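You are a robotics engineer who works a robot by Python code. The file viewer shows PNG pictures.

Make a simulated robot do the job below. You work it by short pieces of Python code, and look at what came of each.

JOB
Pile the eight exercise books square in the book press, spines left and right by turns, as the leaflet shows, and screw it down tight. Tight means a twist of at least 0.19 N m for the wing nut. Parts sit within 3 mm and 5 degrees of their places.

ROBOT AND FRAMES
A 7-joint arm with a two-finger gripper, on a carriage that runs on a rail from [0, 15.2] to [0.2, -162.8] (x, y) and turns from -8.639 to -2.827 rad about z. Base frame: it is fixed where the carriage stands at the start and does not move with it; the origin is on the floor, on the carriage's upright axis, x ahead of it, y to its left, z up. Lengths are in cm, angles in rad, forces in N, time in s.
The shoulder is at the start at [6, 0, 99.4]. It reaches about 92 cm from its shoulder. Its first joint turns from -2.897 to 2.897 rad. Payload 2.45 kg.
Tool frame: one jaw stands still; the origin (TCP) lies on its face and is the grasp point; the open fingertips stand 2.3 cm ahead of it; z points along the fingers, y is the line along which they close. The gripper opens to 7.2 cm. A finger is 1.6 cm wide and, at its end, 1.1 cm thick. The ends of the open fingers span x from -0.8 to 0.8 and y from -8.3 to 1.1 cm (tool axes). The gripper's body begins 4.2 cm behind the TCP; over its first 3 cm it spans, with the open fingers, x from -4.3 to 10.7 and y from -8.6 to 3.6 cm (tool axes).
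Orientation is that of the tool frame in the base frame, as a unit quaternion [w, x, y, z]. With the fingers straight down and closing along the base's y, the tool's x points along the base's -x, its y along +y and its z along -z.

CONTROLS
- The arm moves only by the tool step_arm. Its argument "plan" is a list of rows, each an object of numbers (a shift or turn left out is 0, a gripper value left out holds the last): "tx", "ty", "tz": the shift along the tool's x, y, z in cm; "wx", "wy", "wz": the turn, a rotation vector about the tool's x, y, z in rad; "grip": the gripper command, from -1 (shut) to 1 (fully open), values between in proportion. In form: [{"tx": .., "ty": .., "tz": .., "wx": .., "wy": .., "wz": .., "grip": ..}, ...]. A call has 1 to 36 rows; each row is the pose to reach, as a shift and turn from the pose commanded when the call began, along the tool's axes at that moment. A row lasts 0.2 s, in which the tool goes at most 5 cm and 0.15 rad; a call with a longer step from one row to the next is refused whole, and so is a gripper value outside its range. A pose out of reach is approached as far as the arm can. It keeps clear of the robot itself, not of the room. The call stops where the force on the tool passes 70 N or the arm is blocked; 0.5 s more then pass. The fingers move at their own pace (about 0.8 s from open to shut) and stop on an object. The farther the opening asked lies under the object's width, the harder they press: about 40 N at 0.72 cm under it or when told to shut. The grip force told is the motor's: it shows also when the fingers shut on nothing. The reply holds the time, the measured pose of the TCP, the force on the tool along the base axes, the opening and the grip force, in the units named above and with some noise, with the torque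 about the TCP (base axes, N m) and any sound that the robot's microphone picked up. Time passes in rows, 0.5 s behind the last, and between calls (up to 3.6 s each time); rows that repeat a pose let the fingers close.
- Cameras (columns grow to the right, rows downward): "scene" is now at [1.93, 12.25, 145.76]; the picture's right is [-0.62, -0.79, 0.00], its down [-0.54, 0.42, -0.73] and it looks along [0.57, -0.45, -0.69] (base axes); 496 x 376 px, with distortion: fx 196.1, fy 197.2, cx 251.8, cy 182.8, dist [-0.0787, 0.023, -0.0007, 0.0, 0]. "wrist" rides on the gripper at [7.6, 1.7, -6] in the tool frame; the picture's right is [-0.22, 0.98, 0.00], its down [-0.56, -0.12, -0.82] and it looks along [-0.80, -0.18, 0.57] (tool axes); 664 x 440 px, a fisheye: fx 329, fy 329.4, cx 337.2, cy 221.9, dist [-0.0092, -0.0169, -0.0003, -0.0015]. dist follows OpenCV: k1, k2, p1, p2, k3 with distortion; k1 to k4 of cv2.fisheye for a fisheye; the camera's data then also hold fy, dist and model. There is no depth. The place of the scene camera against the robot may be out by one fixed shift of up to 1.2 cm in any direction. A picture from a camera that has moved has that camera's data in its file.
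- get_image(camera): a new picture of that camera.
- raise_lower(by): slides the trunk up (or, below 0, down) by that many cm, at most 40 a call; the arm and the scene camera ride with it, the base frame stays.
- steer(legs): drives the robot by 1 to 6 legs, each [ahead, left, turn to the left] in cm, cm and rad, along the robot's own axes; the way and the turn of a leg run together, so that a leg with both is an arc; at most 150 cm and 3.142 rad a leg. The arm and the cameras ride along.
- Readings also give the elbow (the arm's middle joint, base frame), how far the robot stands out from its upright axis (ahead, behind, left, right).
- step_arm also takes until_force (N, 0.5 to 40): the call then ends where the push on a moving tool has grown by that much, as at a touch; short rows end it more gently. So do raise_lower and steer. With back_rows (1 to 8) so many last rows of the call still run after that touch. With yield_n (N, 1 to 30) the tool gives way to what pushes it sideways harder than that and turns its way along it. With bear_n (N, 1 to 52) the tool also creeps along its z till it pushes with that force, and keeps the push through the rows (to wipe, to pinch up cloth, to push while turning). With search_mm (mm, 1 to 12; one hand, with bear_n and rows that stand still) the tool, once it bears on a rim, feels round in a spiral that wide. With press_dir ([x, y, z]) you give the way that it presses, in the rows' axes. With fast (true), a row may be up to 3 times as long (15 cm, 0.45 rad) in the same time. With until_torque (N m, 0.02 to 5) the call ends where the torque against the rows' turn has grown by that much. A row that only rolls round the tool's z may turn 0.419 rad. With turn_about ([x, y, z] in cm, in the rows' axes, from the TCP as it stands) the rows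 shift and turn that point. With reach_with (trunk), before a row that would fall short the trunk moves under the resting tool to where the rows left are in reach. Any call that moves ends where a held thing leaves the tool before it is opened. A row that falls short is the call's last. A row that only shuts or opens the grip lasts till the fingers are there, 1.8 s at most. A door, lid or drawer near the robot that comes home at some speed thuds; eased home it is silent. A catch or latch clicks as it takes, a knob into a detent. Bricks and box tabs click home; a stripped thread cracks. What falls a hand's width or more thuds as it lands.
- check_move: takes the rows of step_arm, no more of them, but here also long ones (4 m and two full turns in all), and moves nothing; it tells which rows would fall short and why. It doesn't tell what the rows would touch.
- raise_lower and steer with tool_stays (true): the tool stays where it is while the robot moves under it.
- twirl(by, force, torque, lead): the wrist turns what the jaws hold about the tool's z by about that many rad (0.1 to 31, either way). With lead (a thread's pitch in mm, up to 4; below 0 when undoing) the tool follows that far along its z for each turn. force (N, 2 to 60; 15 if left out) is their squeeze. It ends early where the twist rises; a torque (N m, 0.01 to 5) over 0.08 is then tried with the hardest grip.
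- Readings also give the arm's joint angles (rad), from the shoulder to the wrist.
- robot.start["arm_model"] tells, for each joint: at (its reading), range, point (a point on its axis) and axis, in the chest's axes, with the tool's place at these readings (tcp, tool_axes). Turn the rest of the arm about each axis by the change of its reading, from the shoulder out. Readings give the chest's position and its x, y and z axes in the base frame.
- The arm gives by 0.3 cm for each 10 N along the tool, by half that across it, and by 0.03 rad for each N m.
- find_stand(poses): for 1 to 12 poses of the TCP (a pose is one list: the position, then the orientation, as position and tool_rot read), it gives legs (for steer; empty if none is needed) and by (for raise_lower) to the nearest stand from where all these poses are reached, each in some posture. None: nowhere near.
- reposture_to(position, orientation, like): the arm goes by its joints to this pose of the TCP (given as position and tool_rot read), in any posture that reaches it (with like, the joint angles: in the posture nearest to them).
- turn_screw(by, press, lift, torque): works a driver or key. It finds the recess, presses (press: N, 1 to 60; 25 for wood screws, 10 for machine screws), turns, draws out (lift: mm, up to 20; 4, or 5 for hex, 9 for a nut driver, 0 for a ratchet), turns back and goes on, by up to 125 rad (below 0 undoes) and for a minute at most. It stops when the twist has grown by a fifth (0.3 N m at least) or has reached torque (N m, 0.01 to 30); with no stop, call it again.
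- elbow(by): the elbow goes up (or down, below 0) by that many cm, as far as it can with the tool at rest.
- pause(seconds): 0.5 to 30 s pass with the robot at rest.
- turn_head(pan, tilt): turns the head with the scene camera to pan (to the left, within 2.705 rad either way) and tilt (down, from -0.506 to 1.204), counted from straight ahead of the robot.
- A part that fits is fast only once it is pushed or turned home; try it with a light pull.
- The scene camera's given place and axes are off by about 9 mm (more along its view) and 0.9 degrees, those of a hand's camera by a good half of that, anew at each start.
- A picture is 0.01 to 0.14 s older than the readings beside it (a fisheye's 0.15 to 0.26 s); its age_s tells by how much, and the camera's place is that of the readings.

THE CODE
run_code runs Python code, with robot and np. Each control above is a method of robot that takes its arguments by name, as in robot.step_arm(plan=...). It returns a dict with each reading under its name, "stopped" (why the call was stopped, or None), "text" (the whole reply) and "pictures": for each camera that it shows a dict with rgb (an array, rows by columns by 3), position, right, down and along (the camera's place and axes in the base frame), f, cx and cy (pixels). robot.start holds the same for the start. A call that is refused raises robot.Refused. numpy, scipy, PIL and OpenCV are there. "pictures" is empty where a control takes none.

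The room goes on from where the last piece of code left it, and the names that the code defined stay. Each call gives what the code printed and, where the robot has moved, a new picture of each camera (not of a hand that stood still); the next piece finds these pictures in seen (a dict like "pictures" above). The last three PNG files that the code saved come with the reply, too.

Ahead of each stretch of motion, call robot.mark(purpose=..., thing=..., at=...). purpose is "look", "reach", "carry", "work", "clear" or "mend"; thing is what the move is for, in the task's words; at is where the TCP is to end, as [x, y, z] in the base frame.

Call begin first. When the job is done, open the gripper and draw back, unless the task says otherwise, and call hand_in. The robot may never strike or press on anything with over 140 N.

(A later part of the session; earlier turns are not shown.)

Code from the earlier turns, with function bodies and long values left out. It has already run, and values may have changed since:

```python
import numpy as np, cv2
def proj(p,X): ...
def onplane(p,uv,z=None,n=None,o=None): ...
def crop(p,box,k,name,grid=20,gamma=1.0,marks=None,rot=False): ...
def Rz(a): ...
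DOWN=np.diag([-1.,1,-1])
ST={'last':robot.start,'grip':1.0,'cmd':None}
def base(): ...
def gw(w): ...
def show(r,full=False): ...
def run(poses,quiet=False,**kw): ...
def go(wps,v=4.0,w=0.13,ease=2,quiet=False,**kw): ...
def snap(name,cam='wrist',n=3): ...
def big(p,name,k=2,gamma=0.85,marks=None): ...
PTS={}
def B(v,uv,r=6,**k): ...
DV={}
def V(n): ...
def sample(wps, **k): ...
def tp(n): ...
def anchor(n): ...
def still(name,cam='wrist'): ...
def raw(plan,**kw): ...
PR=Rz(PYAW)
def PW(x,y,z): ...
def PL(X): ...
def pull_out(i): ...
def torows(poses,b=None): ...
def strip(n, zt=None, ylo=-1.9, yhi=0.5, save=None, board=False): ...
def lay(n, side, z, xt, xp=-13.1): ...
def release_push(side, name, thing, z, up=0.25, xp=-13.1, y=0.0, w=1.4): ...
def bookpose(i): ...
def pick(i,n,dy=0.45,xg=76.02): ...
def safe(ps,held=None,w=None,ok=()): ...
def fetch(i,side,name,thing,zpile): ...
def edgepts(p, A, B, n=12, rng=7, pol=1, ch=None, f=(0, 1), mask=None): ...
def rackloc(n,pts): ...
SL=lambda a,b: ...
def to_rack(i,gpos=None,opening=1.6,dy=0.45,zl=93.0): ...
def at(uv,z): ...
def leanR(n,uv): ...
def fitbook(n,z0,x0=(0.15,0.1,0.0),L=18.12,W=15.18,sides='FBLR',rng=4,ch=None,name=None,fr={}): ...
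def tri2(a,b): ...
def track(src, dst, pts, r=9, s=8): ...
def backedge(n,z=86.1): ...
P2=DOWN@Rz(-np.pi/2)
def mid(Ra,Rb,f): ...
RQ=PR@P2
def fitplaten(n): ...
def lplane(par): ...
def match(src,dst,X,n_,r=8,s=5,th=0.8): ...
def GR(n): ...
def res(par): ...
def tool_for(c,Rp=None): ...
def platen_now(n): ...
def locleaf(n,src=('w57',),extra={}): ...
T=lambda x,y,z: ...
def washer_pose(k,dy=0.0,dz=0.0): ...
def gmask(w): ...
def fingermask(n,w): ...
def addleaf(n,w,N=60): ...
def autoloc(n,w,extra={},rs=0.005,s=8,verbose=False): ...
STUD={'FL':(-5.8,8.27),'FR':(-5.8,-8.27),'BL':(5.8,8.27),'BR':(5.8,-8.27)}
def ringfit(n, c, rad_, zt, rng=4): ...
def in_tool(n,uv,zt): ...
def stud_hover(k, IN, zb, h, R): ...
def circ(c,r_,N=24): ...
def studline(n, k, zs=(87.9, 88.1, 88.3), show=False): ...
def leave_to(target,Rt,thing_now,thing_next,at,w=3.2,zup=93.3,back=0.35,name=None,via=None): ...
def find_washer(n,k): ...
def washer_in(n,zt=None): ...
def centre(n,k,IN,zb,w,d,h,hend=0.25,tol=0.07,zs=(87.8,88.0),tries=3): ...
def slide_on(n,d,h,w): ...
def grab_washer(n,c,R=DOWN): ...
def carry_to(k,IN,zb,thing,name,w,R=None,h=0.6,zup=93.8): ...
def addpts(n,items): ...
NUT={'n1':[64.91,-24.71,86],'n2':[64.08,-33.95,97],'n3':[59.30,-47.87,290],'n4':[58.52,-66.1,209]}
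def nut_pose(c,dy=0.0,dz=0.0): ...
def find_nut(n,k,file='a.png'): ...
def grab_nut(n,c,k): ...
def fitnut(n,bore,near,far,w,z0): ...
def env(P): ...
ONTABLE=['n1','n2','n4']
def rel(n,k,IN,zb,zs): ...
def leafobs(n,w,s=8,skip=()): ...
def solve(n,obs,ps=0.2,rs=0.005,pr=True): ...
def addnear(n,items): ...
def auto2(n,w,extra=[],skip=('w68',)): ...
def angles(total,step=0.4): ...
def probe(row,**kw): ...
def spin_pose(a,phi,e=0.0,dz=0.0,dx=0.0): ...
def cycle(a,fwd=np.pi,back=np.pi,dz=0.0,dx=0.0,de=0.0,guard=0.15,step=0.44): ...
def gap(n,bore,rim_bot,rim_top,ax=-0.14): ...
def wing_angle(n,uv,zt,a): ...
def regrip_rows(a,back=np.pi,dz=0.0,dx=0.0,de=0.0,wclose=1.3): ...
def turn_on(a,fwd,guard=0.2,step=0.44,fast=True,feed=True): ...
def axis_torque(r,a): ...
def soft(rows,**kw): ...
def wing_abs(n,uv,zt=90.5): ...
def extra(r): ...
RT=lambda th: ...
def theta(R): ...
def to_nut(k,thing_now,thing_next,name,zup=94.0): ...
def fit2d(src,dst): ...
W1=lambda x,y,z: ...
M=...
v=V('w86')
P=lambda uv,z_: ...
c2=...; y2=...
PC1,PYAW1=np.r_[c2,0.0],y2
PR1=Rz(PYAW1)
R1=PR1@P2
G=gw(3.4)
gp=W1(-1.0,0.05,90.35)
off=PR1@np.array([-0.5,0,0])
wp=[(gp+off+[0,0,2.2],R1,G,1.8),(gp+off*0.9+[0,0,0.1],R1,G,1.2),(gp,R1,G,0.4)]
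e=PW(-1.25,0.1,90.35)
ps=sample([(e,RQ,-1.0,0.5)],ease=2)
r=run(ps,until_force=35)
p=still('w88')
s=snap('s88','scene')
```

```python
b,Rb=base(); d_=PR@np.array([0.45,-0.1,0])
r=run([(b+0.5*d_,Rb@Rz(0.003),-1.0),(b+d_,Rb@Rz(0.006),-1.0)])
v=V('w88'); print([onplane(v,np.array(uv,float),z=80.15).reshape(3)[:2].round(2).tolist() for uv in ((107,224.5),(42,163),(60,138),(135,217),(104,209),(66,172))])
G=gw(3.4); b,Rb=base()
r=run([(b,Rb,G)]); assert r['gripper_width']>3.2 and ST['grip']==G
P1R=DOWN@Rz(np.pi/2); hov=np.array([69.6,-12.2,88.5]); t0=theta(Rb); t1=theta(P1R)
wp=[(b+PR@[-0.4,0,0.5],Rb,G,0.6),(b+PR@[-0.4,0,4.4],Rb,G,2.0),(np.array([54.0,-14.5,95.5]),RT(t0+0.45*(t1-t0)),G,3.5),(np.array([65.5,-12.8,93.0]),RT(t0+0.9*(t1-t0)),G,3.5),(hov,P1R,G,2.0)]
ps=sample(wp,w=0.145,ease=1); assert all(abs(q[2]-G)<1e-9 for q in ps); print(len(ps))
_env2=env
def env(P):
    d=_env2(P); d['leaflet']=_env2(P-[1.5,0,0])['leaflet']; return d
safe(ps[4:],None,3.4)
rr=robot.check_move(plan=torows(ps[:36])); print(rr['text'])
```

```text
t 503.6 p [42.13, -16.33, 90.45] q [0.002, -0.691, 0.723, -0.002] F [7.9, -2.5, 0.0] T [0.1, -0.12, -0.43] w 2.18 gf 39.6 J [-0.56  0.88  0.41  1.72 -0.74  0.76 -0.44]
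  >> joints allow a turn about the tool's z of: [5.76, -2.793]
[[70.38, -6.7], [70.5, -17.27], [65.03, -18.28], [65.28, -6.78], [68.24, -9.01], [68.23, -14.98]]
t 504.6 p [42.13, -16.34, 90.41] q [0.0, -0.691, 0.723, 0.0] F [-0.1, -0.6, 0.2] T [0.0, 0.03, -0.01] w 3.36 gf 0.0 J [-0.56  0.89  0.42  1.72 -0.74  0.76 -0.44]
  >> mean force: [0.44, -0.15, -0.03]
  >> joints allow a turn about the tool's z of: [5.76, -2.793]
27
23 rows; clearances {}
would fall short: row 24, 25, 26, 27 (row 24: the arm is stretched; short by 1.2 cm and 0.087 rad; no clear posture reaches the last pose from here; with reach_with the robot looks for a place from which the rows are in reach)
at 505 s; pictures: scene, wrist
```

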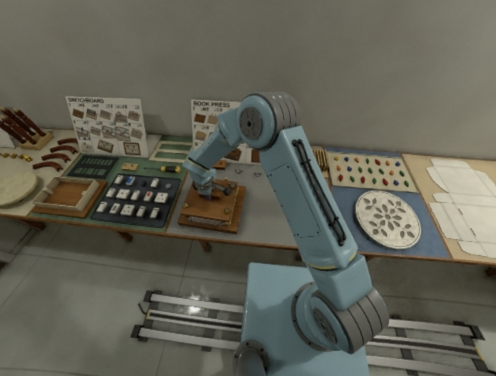

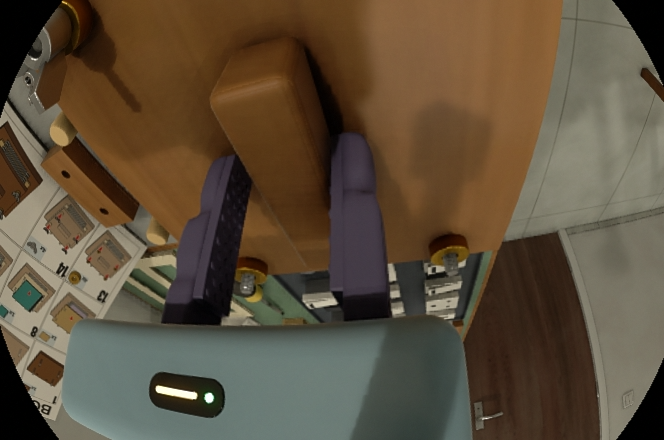

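```python
b,Rb=base(); t0=theta(Rb)
wp=[(b+PR@[-0.4,0,0.5],Rb,G,0.6),(b+PR@[-0.4,0,4.4],Rb,G,2.0),(np.array([50.0,-23.5,96.0]),RT(t0+1.3),G,3.5)]
ps=sample(wp,w=0.145,ease=1); assert all(abs(q[2]-G)<1e-9 for q in ps); safe(ps[4:],None,3.4)
rr=robot.check_move(plan=torows(ps)); assert 'every row' in rr['text']
robot.mark(purpose='mend',thing='peg block (put it back)',at=[69.6,-12.2,82.5])
r=run(ps)
r=robot.steer(legs=[[0,13,0]]); ST['last']=r; ST['cmd']=None; show(r); print(r['chest position'],r['robot x, y, heading'])
b,Rb=base(); t0=theta(Rb); t1=theta(P1R)
wp=[(np.array([64.5,-11.9,93.5]),RT(t0+0.85*(t1-t0)),G,3.5),(hov,P1R,G,2.0)]
ps=sample(wp,w=0.145,ease=1); safe(ps,None,3.4)
rr=robot.check_move(plan=torows(ps+[(hov-[0,0,3.5],P1R,G),(hov-[-1.2,0,6.7],P1R,G)])); print(rr['text'])
```

```text
9 rows; clearances {}
t 507.7 p [50.0, -23.47, 96.0] q [0.0, -0.112, 0.994, 0.001] F [0.4, 0.0, -0.3] T [0.01, 0.02, 0.02] w 3.36 gf 0.1 J [-0.53  0.76  0.16  1.67 -0.38  0.84  0.33]
  >> joints allow a turn about the tool's z of: [4.712, -3.84]
t 508.8 p [49.73, -9.71, 95.83] q [0.001, -0.115, 0.993, -0.001] F [0.7, 0.3, 0.0] T [-0.1, 0.01, 0.0] w 3.36 gf 0.1 J [-0.53  0.76  0.16  1.67 -0.38  0.84  0.33]
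[-0.04, -42.59, 109.46] [-0.13, -43.01, 0.01]
16 rows; clearances {}
every row is in reach
at 509 s; pictures: scene, wrist
```

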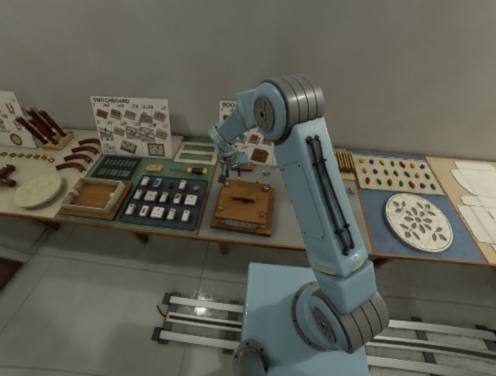

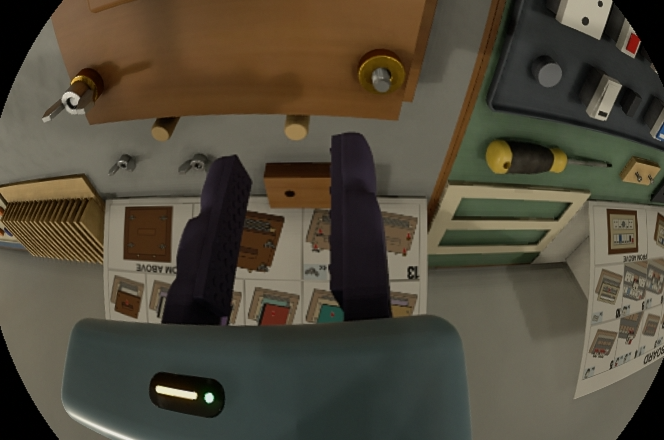

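```python
p=snap('w89'); v=V('w89')
crop(v,(30,40,260,200),5,'a.png',grid=10,gamma=0.8,marks=proj(v,list(PTS.values())))
crop(v,(250,30,450,230),5,'b.png',grid=10,gamma=0.8,marks=proj(v,list(PTS.values())))
```

```text
at 509 s; pictures: a.png, b.png
```

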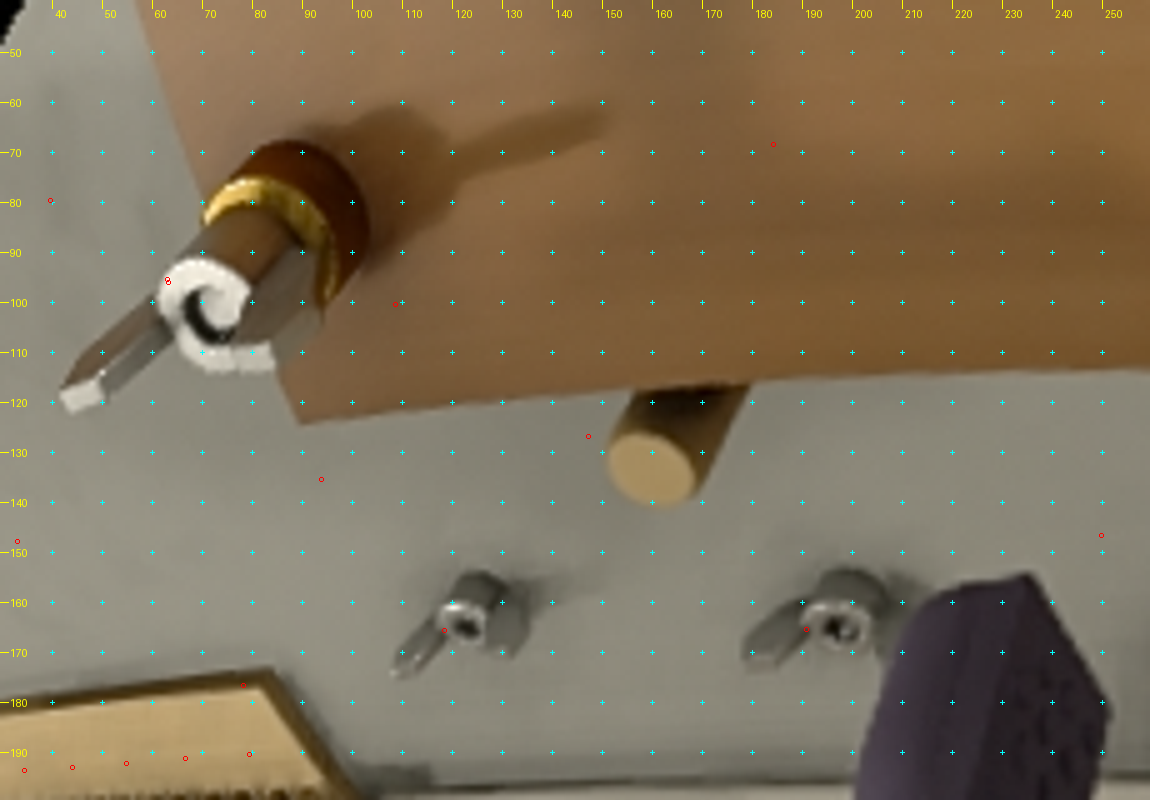

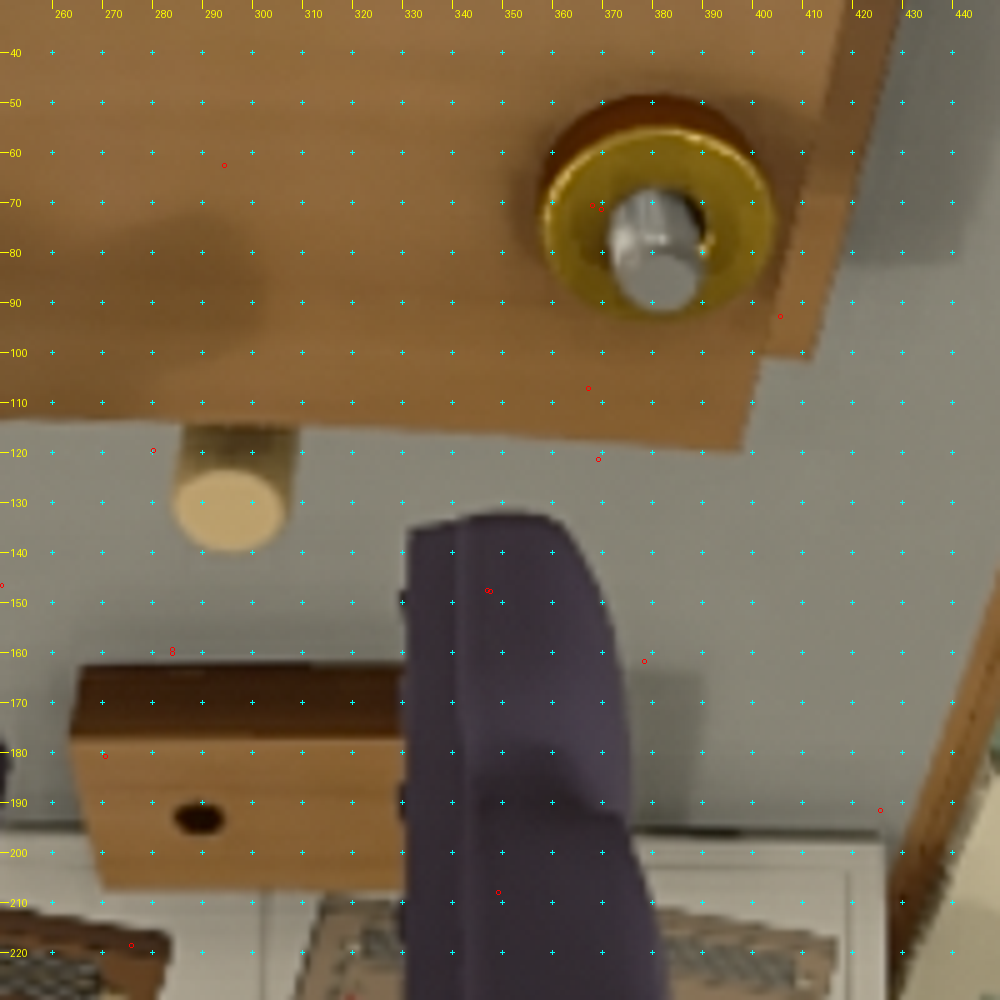

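```python
obs=[(PTS['rack_FL'],(82,176.6),0.6),(np.r_[64.08,-33.97,79.1],(122.5,165),0.6)]
up=np.array([0,0,1.0]); DV['w89']=np.array([0,-0.5,0,0,0,0.0])
for uv,z_ in (((466,197),78.4),((490,215),78.4),((603,188),78.4),((633,173),78.4),((478,262),78.4),((549,55),80.2),((521,162),80.5),((492,107),78.8)):
    X=onplane(V('w61'),np.array(uv,float),z=z_).reshape(3); q=match('w61','w89',X,up,r=9,s=9,th=0.8); print(uv,q)
    if q is not None: obs.append((X,q,1.2))
solve('w89',obs,ps=0.6,rs=0.005); print(DV['w89'].round(4)); v=V('w89')
print((proj(v,np.array([o[0] for o in obs]))-np.array([o[1] for o in obs])).round(1).tolist())
P=lambda uv,z_:onplane(V('w89'),np.array(uv,float),z=z_).reshape(3)
print('n1',P((196,165),79.1).round(2))
c3,y3=fit2d([(5.8,8.25),(5.8,-8.27),(11.91,12.4)],[P((382,86),89.36),P((71.3,102.3),89.49),P((411.8,101.5),81.0)])
Q=lambda X:(Rz(-y3)@(X-np.r_[c3,0])).round(2)
print('pegs',Q(P((295.3,131.5),87.8)),Q(P((159.8,133.5),87.8)),'platen',Q(P((398,119.8),87.55)),Q(P((89.5,124.3),87.55)))
print('block',P((263.7,177),80.15).round(2),P((270,207.3),80.15).round(2),P((289.3,193.2),80.15).round(2),'leaflet foot',P((265,195),78.1).round(2),P((425,196),78.1).round(2),P((265,197.5),78.4).round(2))
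```

```text
(466, 197) [442.351 183.685]
(490, 215) [458.424 205.956]
(603, 188) [560.544 200.427]
(633, 173) [589.631 192.321]
(478, 262) [436.271 252.33 ]
(549, 55) [547.13   73.043]
(521, 162) [502.006 157.919]
(492, 107) [489.271 105.246]
w89 tool press [ 6.69   6.1   95.858] shift [-0.08 -0.65 -0.12] [-0.3 -2.3 -1.2] far n 8 rms 0.77 near [[-0.5, 0.3], [1.1, -0.2]]
[-0.077 -0.65  -0.124 -0.    -0.002 -0.001]
[[-0.5, 0.3], [1.1, -0.2], [-0.0, 0.4], [-0.5, 0.3], [0.3, 0.2], [0.3, 0.1], [-2.3, 0.5], [1.1, -1.2], [-0.3, 0.1], [-0.6, -0.3]]
n1 [ 64.8  -24.64  79.1 ]
centre [ 43.33 -16.2 ] yaw deg -2.97 res [[0.02, 0.04], [-0.0, -0.03], [-0.02, -0.01]]
pegs [10.03  4.21 87.8 ] [10.07 -4.14 87.8 ] platen [ 8.96  9.81 87.55] [ 9.   -9.66 87.55]
block [ 65.71 -17.24  80.15] [ 70.71 -17.31  80.15] [ 68.25 -14.9   80.15] leaflet foot [ 71.06 -18.21  78.1 ] [70.88  0.48 78.1 ] [ 71.15 -18.19  78.4 ]
at 509 s; pictures: none, as the robot has not moved
```

```python
ODO=np.array([-0.07,-0.65,-0.06])
_robot=robot
class Prox:
    def __getattr__(s,name):
        f=getattr(_robot,name)
        if not callable(f): return f
        def g(*a,**k):
            if name=='mark' and 'at' in k: k['at']=[float(x) for x in np.array(k['at'])-ODO]
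            r=f(*a,**k)
            if isinstance(r,dict):
                for key in ('position','chest position'):
                    if key in r: r[key]=(np.array(r[key])+ODO).round(3).tolist()
                for p in (r.get('pictures') or {}).values(): p['position']=np.array(p['position'])+ODO
            return r
        return g
RB=Prox()
print(type(robot), 'robot' in run.__globals__, run.__globals__ is globals())
```

```text
<class '__main__.Robot'> True True
at 509 s; pictures: none, as the robot has not moved
```

```python
robot=RB
ST['last']['position']=(np.array(ST['last']['position'])+ODO).tolist(); ST['last']['chest position']=(np.array(ST['last']['chest position'])+ODO).tolist(); ST['cmd']=None
PC=np.r_[c3,0.0]; PYAW=y3; PR=Rz(PYAW); DP=PR@DOWN; RQ=PR@P2
print(PW(0,0,0),PL(PW(1,2,3)))
for k,(a_,b_) in STUD.items(): PTS['t'+k]=PW(a_,b_,89.36)
PTS['base_BR']=PW(11.92,-12.49,81.01); PTS['base_BL']=PW(11.9,12.4,81.03); PTS['base_FR']=PW(-10.45,-12.5,81.03); PTS['base_FL']=PW(-10.47,12.42,81.0)
NUT['n1'][:2]=[64.85,-24.66]
b,Rb=base(); print(b); t0=theta(Rb); t1=theta(P1R)
hov=np.array([69.5,-11.85,86.0]); G=gw(2.4)
wp=[(np.array([63.5,-11.5,93.0]),RT(t0+0.85*(t1-t0)),G,3.5),(hov+[-0.5,0,2.0],P1R,G,2.5),(hov,P1R,G,1.5)]
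ps=sample(wp,w=0.145,ease=1); safe(ps,None,2.4); assert all(abs(q[2]-G)<1e-9 for q in ps)
rr=robot.check_move(plan=torows(ps)); assert 'every row' in rr['text']
r=run(ps); p=still('w90'); big(p,'a.png',marks=proj(V('w90'),[[65.71,-17.24,80.15],[70.71,-17.31,80.15],[68.25,-14.9,80.15]]+[PTS['rack_FL'],np.r_[NUT['n1'][:2],79.1],np.r_[NUT['n2'][:2],79.1]]))
```

```text
[ 43.329 -16.202   0.   ] [1. 2. 3.]
[ 49.66 -10.36  95.77]
16 rows; clearances {}
Traceback (most recent call last):
  File "code172", line 11, in <module>
    ps=sample(wp,w=0.145,ease=1); safe(ps,None,2.4); assert all(abs(q[2]-G)<1e-9 for q in ps)
                                                            ~~~^^^^^^^^^^^^^^^^^^^^^^^^^^^^^^
AssertionError
at 509 s; pictures: none, as the robot has not moved
```

```python
print(robot is RB); robot=RB
ws=[round((q[2]+1)*3.6,2) for q in ps]; print(ws); assert min(ws)>2.3
rr=robot.check_move(plan=torows(ps)); assert 'every row' in rr['text']
r=run(ps); p=still('w90'); big(p,'a.png',marks=proj(V('w90'),[[65.71,-17.24,80.15],[70.71,-17.31,80.15],[68.25,-14.9,80.15]]+[PTS['rack_FL'],np.r_[NUT['n1'][:2],79.1],np.r_[NUT['n2'][:2],79.1]]))
```

```text
False
[3.4, 2.4, 2.4, 2.4, 2.4, 2.4, 2.4, 2.4, 2.4, 2.4, 2.4, 2.4, 2.4, 2.4, 2.4, 2.4]
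t 512.3 p [69.48, -12.12, 86.12] q [0.0, 0.707, 0.707, -0.002] F [0.8, 0.0, 0.0] T [0.0, 0.02, 0.03] w 2.36 gf 0.0 J [-0.55  1.33 -0.3   0.73 -0.04  1.32  1.53]
  >> joints allow a turn about the tool's z of: [1.745, -4.887]
at 513 s; pictures: scene, wrist, a.png
```

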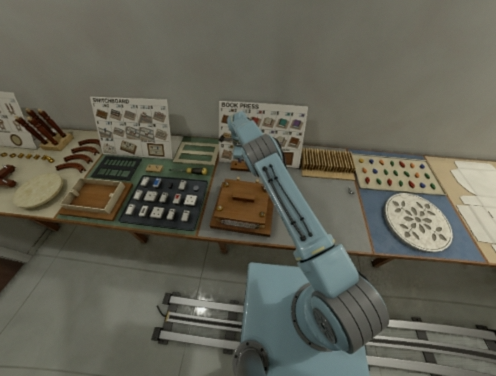

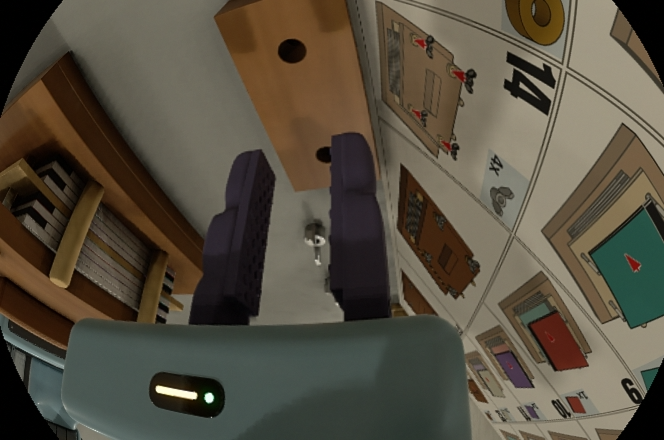

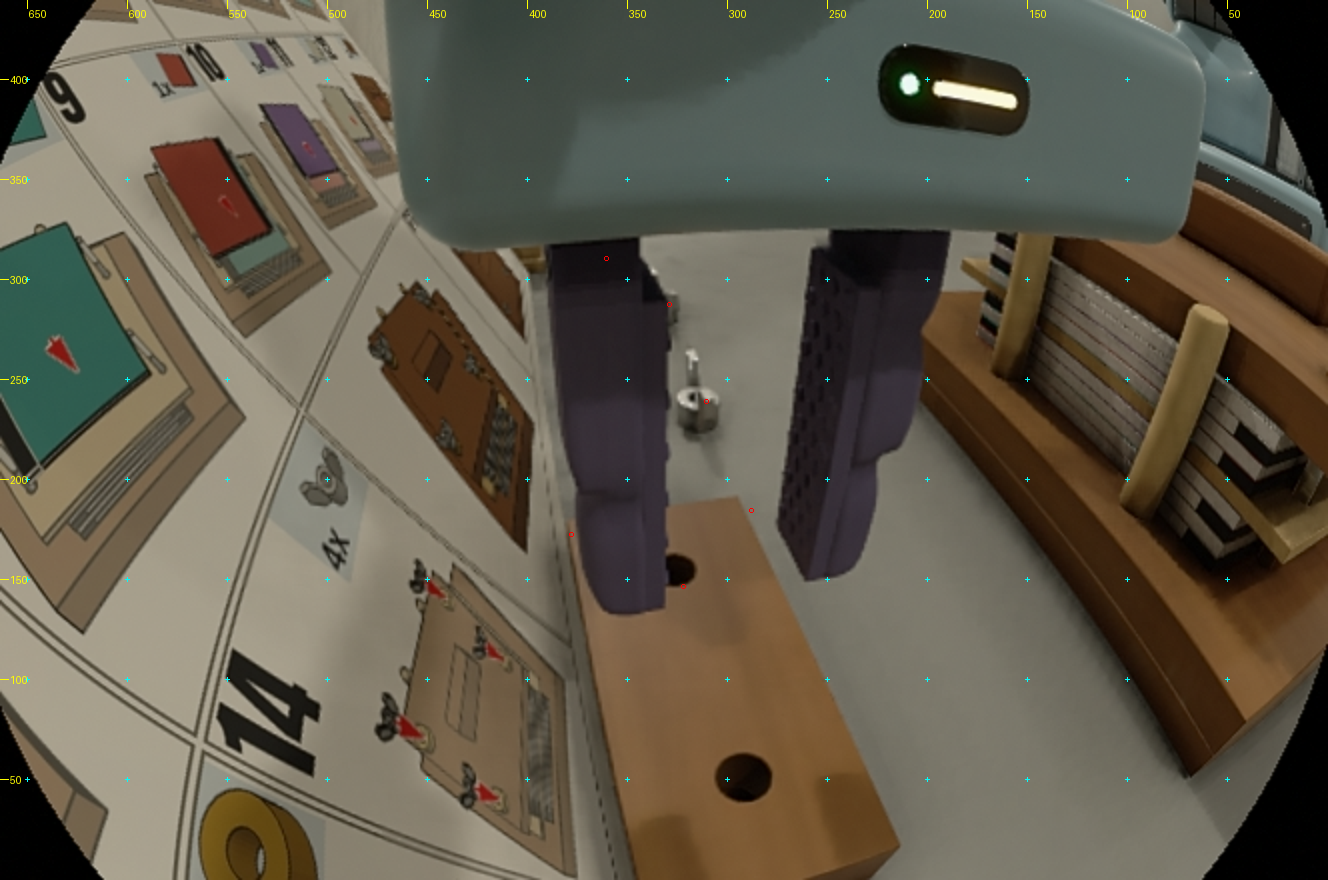

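```python
robot=RB
v=V('w90'); P=lambda uv,z_:onplane(V('w90'),np.array(uv,float),z=z_).reshape(3)
h1=P(B('w90',(291.5,50.5),r=18),80.15); h2=P((325,154),80.15); print(h1.round(2),h2.round(2),tp('w90')[0], 'old',PTS['hh_L'],PTS['hh_R'])
crop(v,(0,130,190,330),6,'a.png',grid=10,gamma=0.6,rot=True)
```

```text
[68.33 -9.59 80.15] [ 68.28 -15.45  80.15] [ 69.453 -12.102  86.074] old [61.858 -8.465 80.15 ] [ 63.357 -14.258  80.193]
at 513 s; pictures: a.png
```

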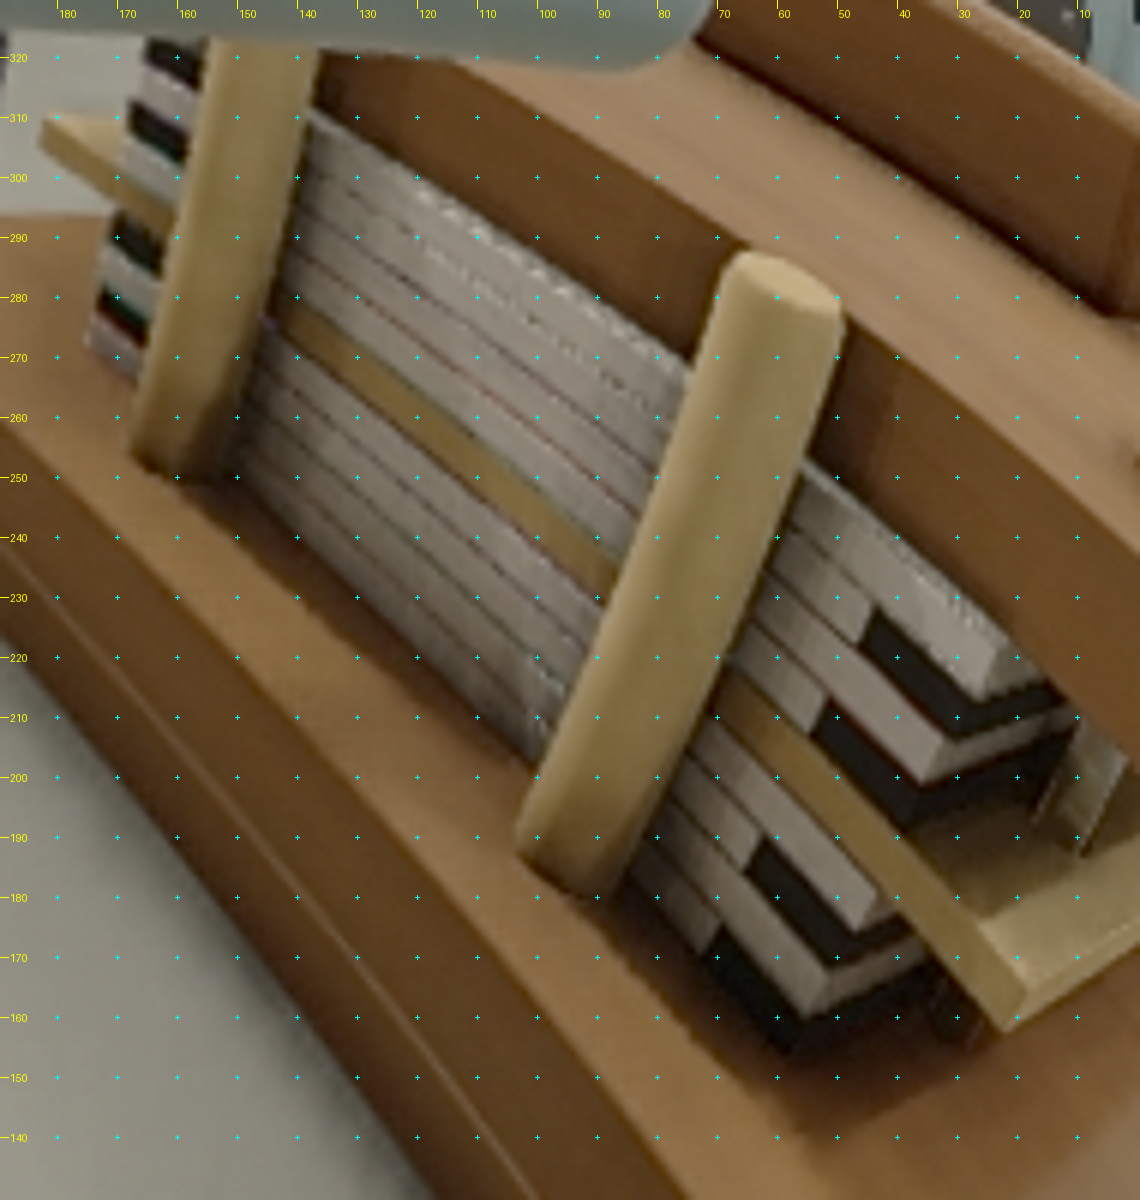

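```python
robot=RB
crop(v,(280,170,350,300),8,'a.png',grid=10,gamma=0.8)
crop(v,(20,40,110,110),10,'b.png',grid=10,gamma=0.7)
obs=[(np.array([68.25,-14.9,80.15]),(325.5,154),1.0),(np.array([65.71,-17.24,80.15]),(294.5,190.7),0.9),(np.r_[NUT['n1'][:2],79.1],(315.5,241),0.9),(PTS['base_BL'],(41.5,77.5),0.9),(PW(11.9,12.4,78.05),(69,51),0.9),(PW(10.03,4.21,87.8),(59,282.5),0.9)]
solve('w90',obs,ps=0.5); print(DV['w90'])
```

```text
w90 tool press [25.76   6.306 86.377] shift [-0.06  0.86  0.31] [ 0.1 -1.  -3. ] far n 1 rms 1.45 near [[-0.1, -0.8], [-0.8, 0.3], [-0.9, 3.1], [1.2, -0.4], [-0.7, -0.7]]
[-0.056  0.86   0.305  0.    -0.001 -0.003]
at 513 s; pictures: a.png, b.png
```

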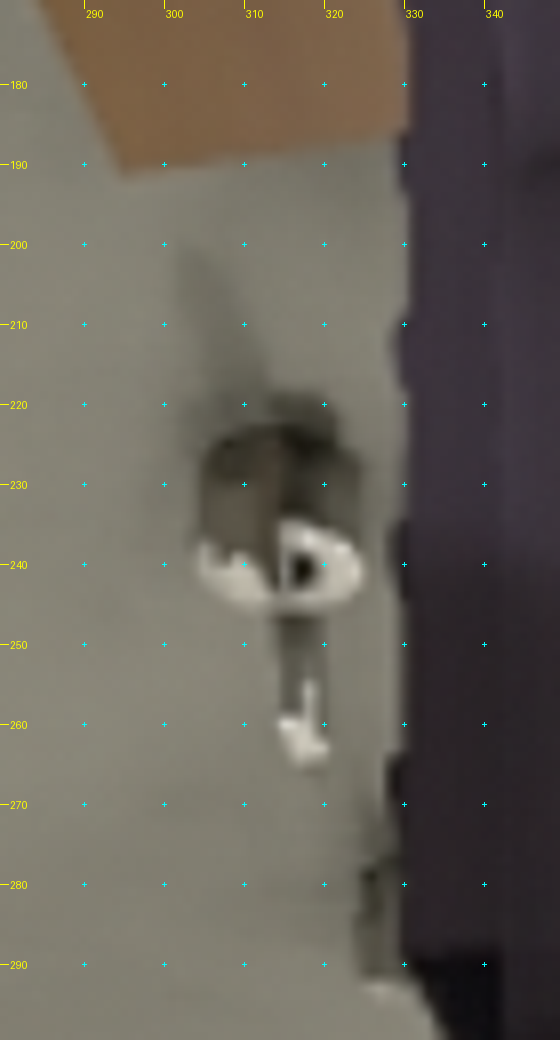

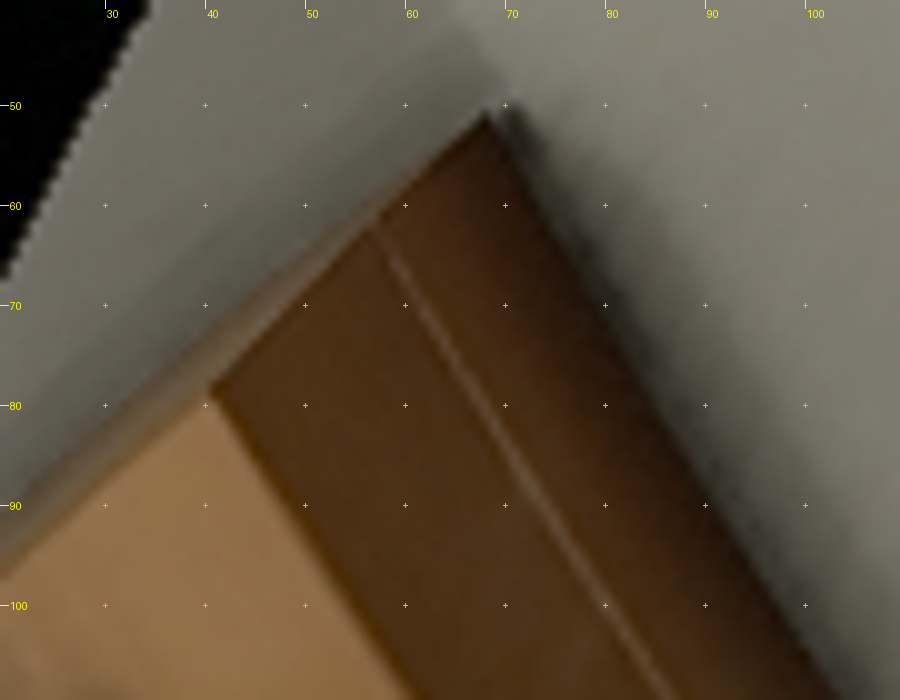

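```python
ODO=np.zeros(3); anchor('w90')
r=go([(np.array([69.4,-11.9,83.6]),P1R,None,1.5),(np.array([69.4,-11.9,82.2]),P1R,None,0.35)],ease=1,until_force=5)
n=14; fr=np.r_[0,0,np.linspace(0,1,n+1)[1:]]
plan=[{'tx':float(0.5*f),'ty':float(-5.1*f),'wz':float(-0.215*f)} for f in fr]
r=raw(plan,bear_n=8,turn_about=[0,-1.2,0]); print(extra(r))
p=still('w91'); print(ST['last']['wrist_force']); big(p,'a.png',marks=proj(V('w91'),[PTS[k] for k in ('hh_L','hh_R','blk_FR','blk_BR','blk_FL','base_BL')]))
```

```text
t: 515.4
position: [69.5, -12.02, 82.58]
tool_rot: [0.0, 0.707, 0.707, 0.0]
wrist_force: [-0.2, -0.3, 0.8]
ft_torque: [-0.02, -0.01, 0.0]
gripper_width: 2.36
gripper_force: 0.1
joint angles: [-0.538, 1.389, -0.297, 0.717, -0.016, 1.26, 1.545]
elbow: [41.38, -22.75, 112.96]
joints allow a turn about the tool's z of: [1.745, -4.887]
trunk travel left (down, up): [-57.7, 1.3]
robot x, y, heading: [-0.13, -43.02, 0.01]
stands out: [75.0, 22.8, 79.1, 141.0]
chest position: [-0.0, -42.83, 109.28]
chest axes: [[1.0, 0.0064, 0.0001], [-0.0064, 1.0, 0.0], [-0.0001, 0.0, 1.0]]
head pan, tilt: [0.099, 0.951]
stopped in row 7: the force on the tool changed by as much as was asked; the commanded pose now lies on the row's line, as far along as the tool got
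t 519.1 p [64.29, -11.38, 82.52] q [0.001, 0.626, 0.78, 0.001] F [3.9, -0.7, 7.9] T [-0.07, 0.15, 0.05] w 2.27 gf 0.0 J [-0.59  1.24 -0.23  1.07  0.02  1.01  1.42]
  >> joints allow a turn about the tool's z of: [2.094, -4.887]
{}
[2.0, -1.4, 9.1]
at 520 s; pictures: scene, wrist, a.png
```

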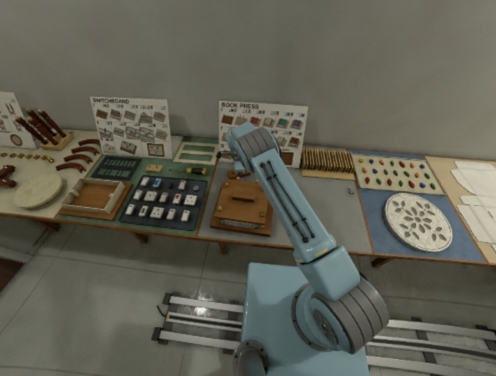

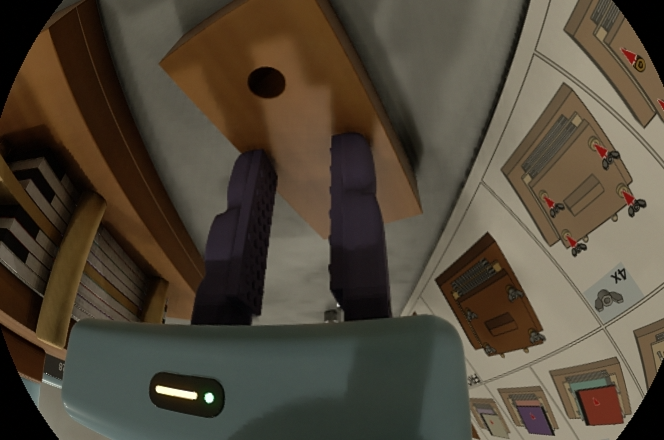

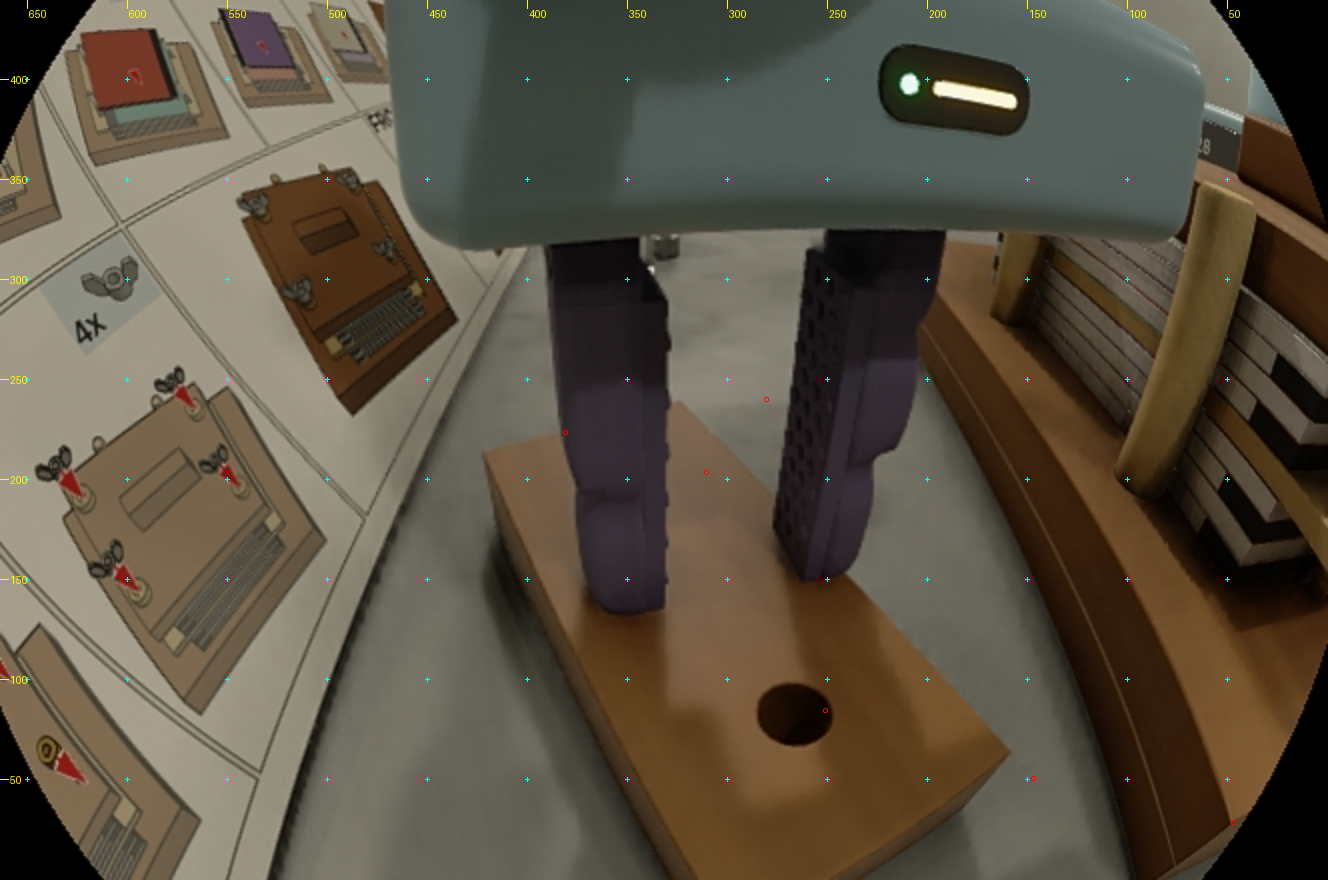

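```python
P=lambda uv,z_:onplane(V('w91'),np.array(uv,float),z=z_).reshape(3)
pts=[P((266,82),80.15),P((323,238.5),80.15),P((422,212),80.15),P((158.5,62.5),80.15)]
old=np.array([PTS[k][:2] for k in ('hh_L','blk_FR','blk_BR','blk_FL')]); cen=np.array([62.61,-11.36])
cb,yb=fit2d(old-cen,pts); print('off by',(cb-cen).round(2))
```

```text
centre [ 63.62 -11.11] yaw deg 10.60 res [[0.01, 0.0], [-0.03, 0.03], [0.04, -0.02], [-0.03, -0.01]]
off by [1.01 0.25]
at 520 s; pictures: none, as the robot has not moved
```

```python
ims=[]
v=V('w90'); crop(v,(5,135,115,240),11,'a.png',grid=5,gamma=0.55)
v=V('w91'); crop(v,(0,130,115,290),7,'b.png',grid=5,gamma=0.5)
crop(V('w90'),(140,235,200,325),11,'c.png',grid=5,gamma=0.6)
```

```text
at 520 s; pictures: a.png, b.png, c.png
```

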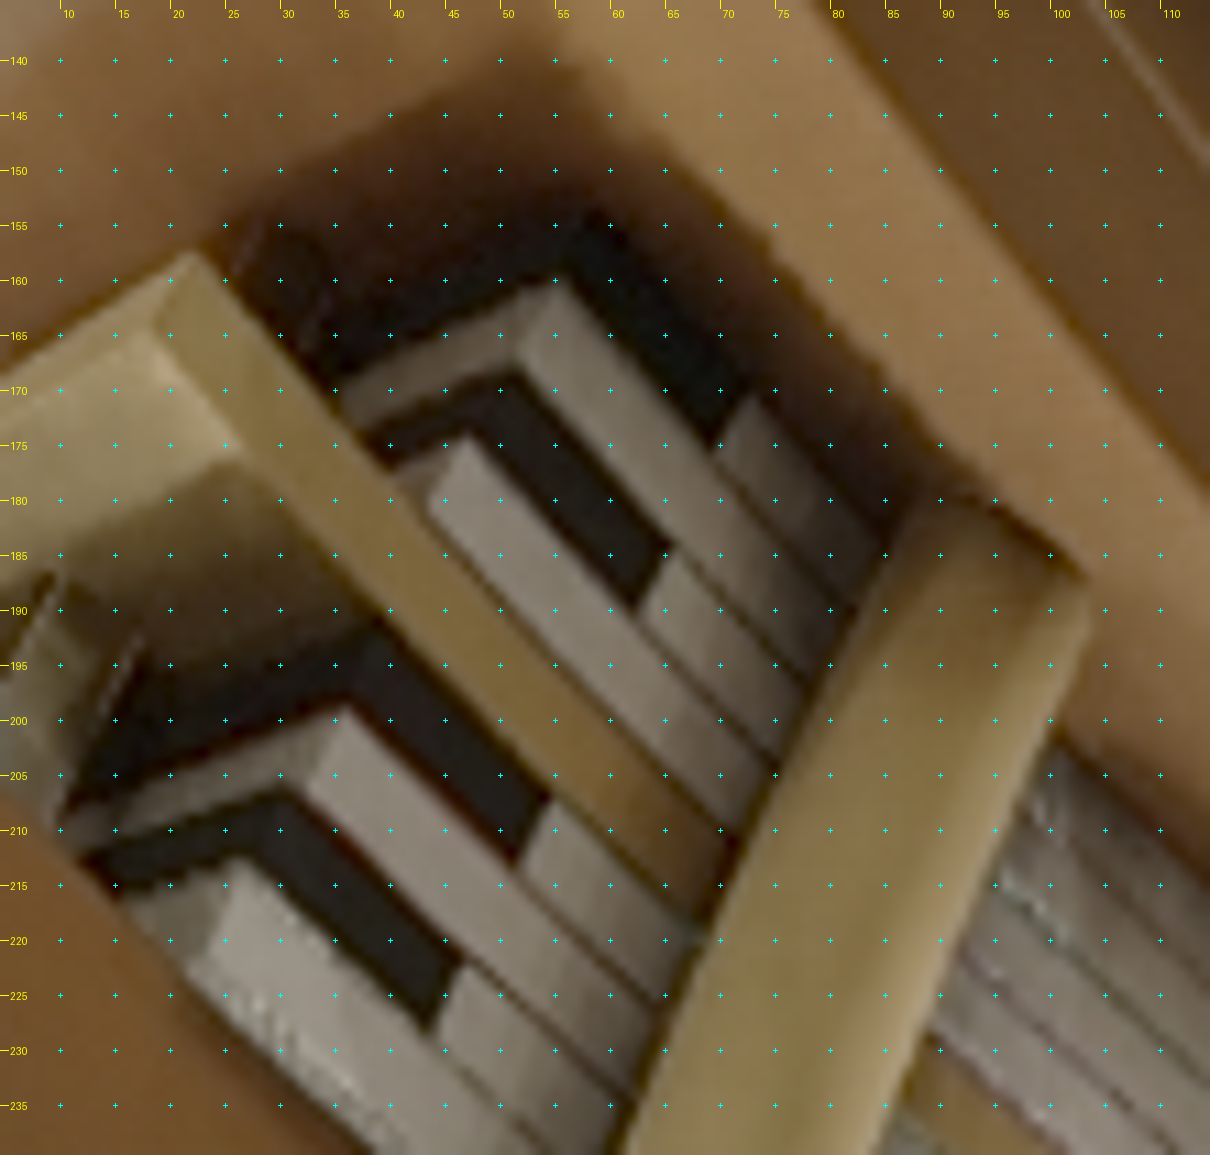

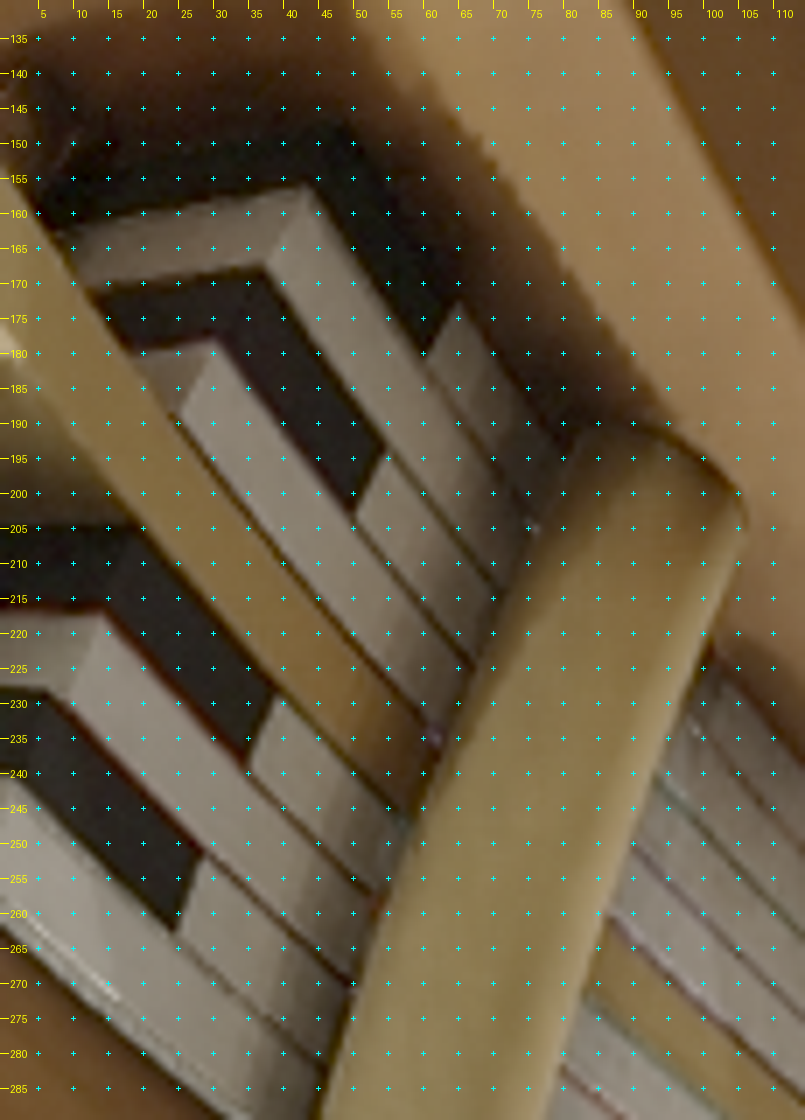

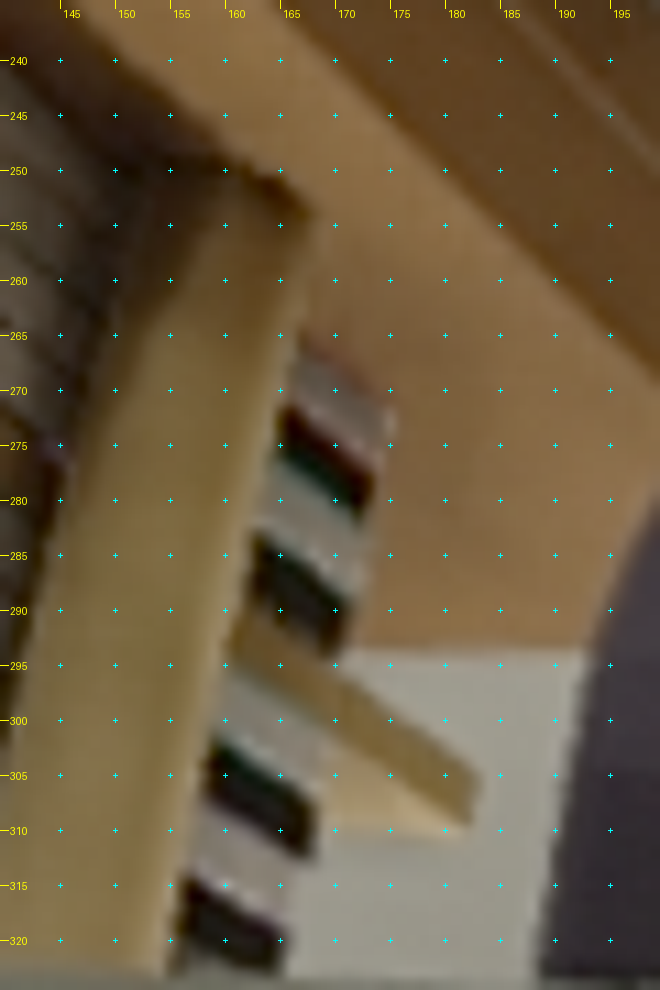

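```python
DV['w90']=np.array([-0.05,0.8,0.2,0,0,0.0])
obs=[(PTS['base_BL'],(40.7,78.3),0.5),(PW(11.9,12.4,78.05),(68.2,50.8),0.9),(PW(9.89,4.18,81.0)+0.68*PR@[0,0,0],(94,187),1.5),(np.r_[NUT['n1'][:2],79.1],(314.6,240.2),0.6),(np.array([68.25,-14.9,80.15]),(325.5,154),1.0),(PW(10.03,4.21,87.8),(59,282.5),0.9)]
solve('w90',obs,ps=2.0,rs=0.004); v=V('w90')
C={'b2 bot':((55,159.8),81.56),'b2 top':((51.5,167.3),82.12),'b4 bot':((46.7,174),82.68),'b4 top':((43.2,180.5),83.24),'bd bot':((22,157.3),83.24),'bd top':((18.3,164.3),83.84),'b5 bot':((38.5,191.2),83.84),'b6 bot':((35.7,198.7),84.4),'b6 top':((32.3,206),84.96),'b8 bot':((26,212.7),85.52),'b8 top':((22.8,221.8),86.08)}
for k,(uv,z_) in C.items(): print(k,PL(onplane(v,np.array(uv,float),z=z_).reshape(3)).round(2))
C={'b1':((175.4,272.5),81.0),'b2':((173.8,278),81.56),'b4':((171.5,289.5),82.68),'bd':((183.3,305.5),83.24),'b6':((168.6,308),84.4),'b8':((166.3,319),85.52)}
for k,(uv,z_) in C.items(): print('right',k,PL(onplane(v,np.array(uv,float),n=PR[:,1],o=PW(0,-9.7 if k=='bd' else -7.59,0)).reshape(3)).round(2))
```

```text
w90 tool press [25.744  6.291 86.413] shift [-0.1   0.86  0.33] [-1.3 -2.6 -0.8] far n 2 rms 1.34 near [[-0.3, 1.4], [1.8, -1.0], [-0.3, 0.3], [-1.1, -1.3]]
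b2 bot [ 9.12  7.58 81.56]
b2 top [ 9.14  7.53 82.12]
b4 bot [ 9.11  7.58 82.68]
b4 top [ 9.25  7.63 83.24]
bd bot [ 9.1   9.73 83.24]
bd top [ 9.33  9.76 83.84]
b5 bot [ 8.98  7.47 83.84]
b6 bot [ 9.14  7.46 84.4 ]
b6 top [ 9.29  7.51 84.96]
b8 bot [ 9.21  7.68 85.52]
b8 top [ 9.23  7.63 86.08]
right b1 [ 9.22 -7.59 81.14]
right b2 [ 9.18 -7.59 81.68]
right b4 [ 9.21 -7.59 82.79]
right bd [ 9.27 -9.7  83.45]
right b6 [ 9.32 -7.59 84.51]
right b8 [ 9.3  -7.59 85.51]
at 520 s; pictures: none, as the robot has not moved
```

```python
def run_g(ps,allowed,**kw):
    ws=sorted(set(round((q[2]+1)*3.6,2) for q in ps)); assert all(any(abs(w_-a_)<0.02 for a_ in allowed) for w_ in ws),ws
    return run(ps,**kw)
ST['cmd']=None; b,Rb=base(); G=gw(2.9); ST['grip']=G
hp,Rn=nut_pose(NUT['n1'],0.6,4.2)
wp=[(b+[0,0,1.2],Rb,G,0.8),(b+[0.3,-2,3.4],mid(Rb,Rn,0.3),G,2.0),(hp+[0,1.5,0.6],Rn,G,3.0),(hp,Rn,G,1.5)]
ps=sample(wp,ease=1); safe(ps,None,2.9)
rr=robot.check_move(plan=torows(ps)); assert 'every row' in rr['text']
robot.mark(purpose='reach',thing='second wing nut',at=nut_pose(NUT['n1'])[0].tolist())
r=run_g(ps,[2.9]); p=still('w92')
big(p,'b.png',marks=proj(V('w92'),[PTS[k] for k in ('rack_FL','base_BR','base_FR')]+[np.r_[NUT[k][:2],79.1] for k in ONTABLE]))
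c=find_nut('w92','n1')
```

```text
9 rows; clearances {}
t 521.9 p [66.17, -24.54, 84.41] q [0.0, 0.73, 0.683, 0.001] F [-0.4, -0.3, 0.5] T [0.06, -0.01, 0.02] w 2.89 gf 0.1 J [-0.43  1.13 -0.27  1.29  0.12  0.9   1.46]
  >> joints allow a turn about the tool's z of: [2.269, -5.236]
n1 seen at [ 64.93 -24.5   79.1 ] model [ 64.85 -24.66  79.1 ] (np.float64(306.97), np.float64(111.71))
at 522 s; pictures: scene, wrist, b.png, a.png
```

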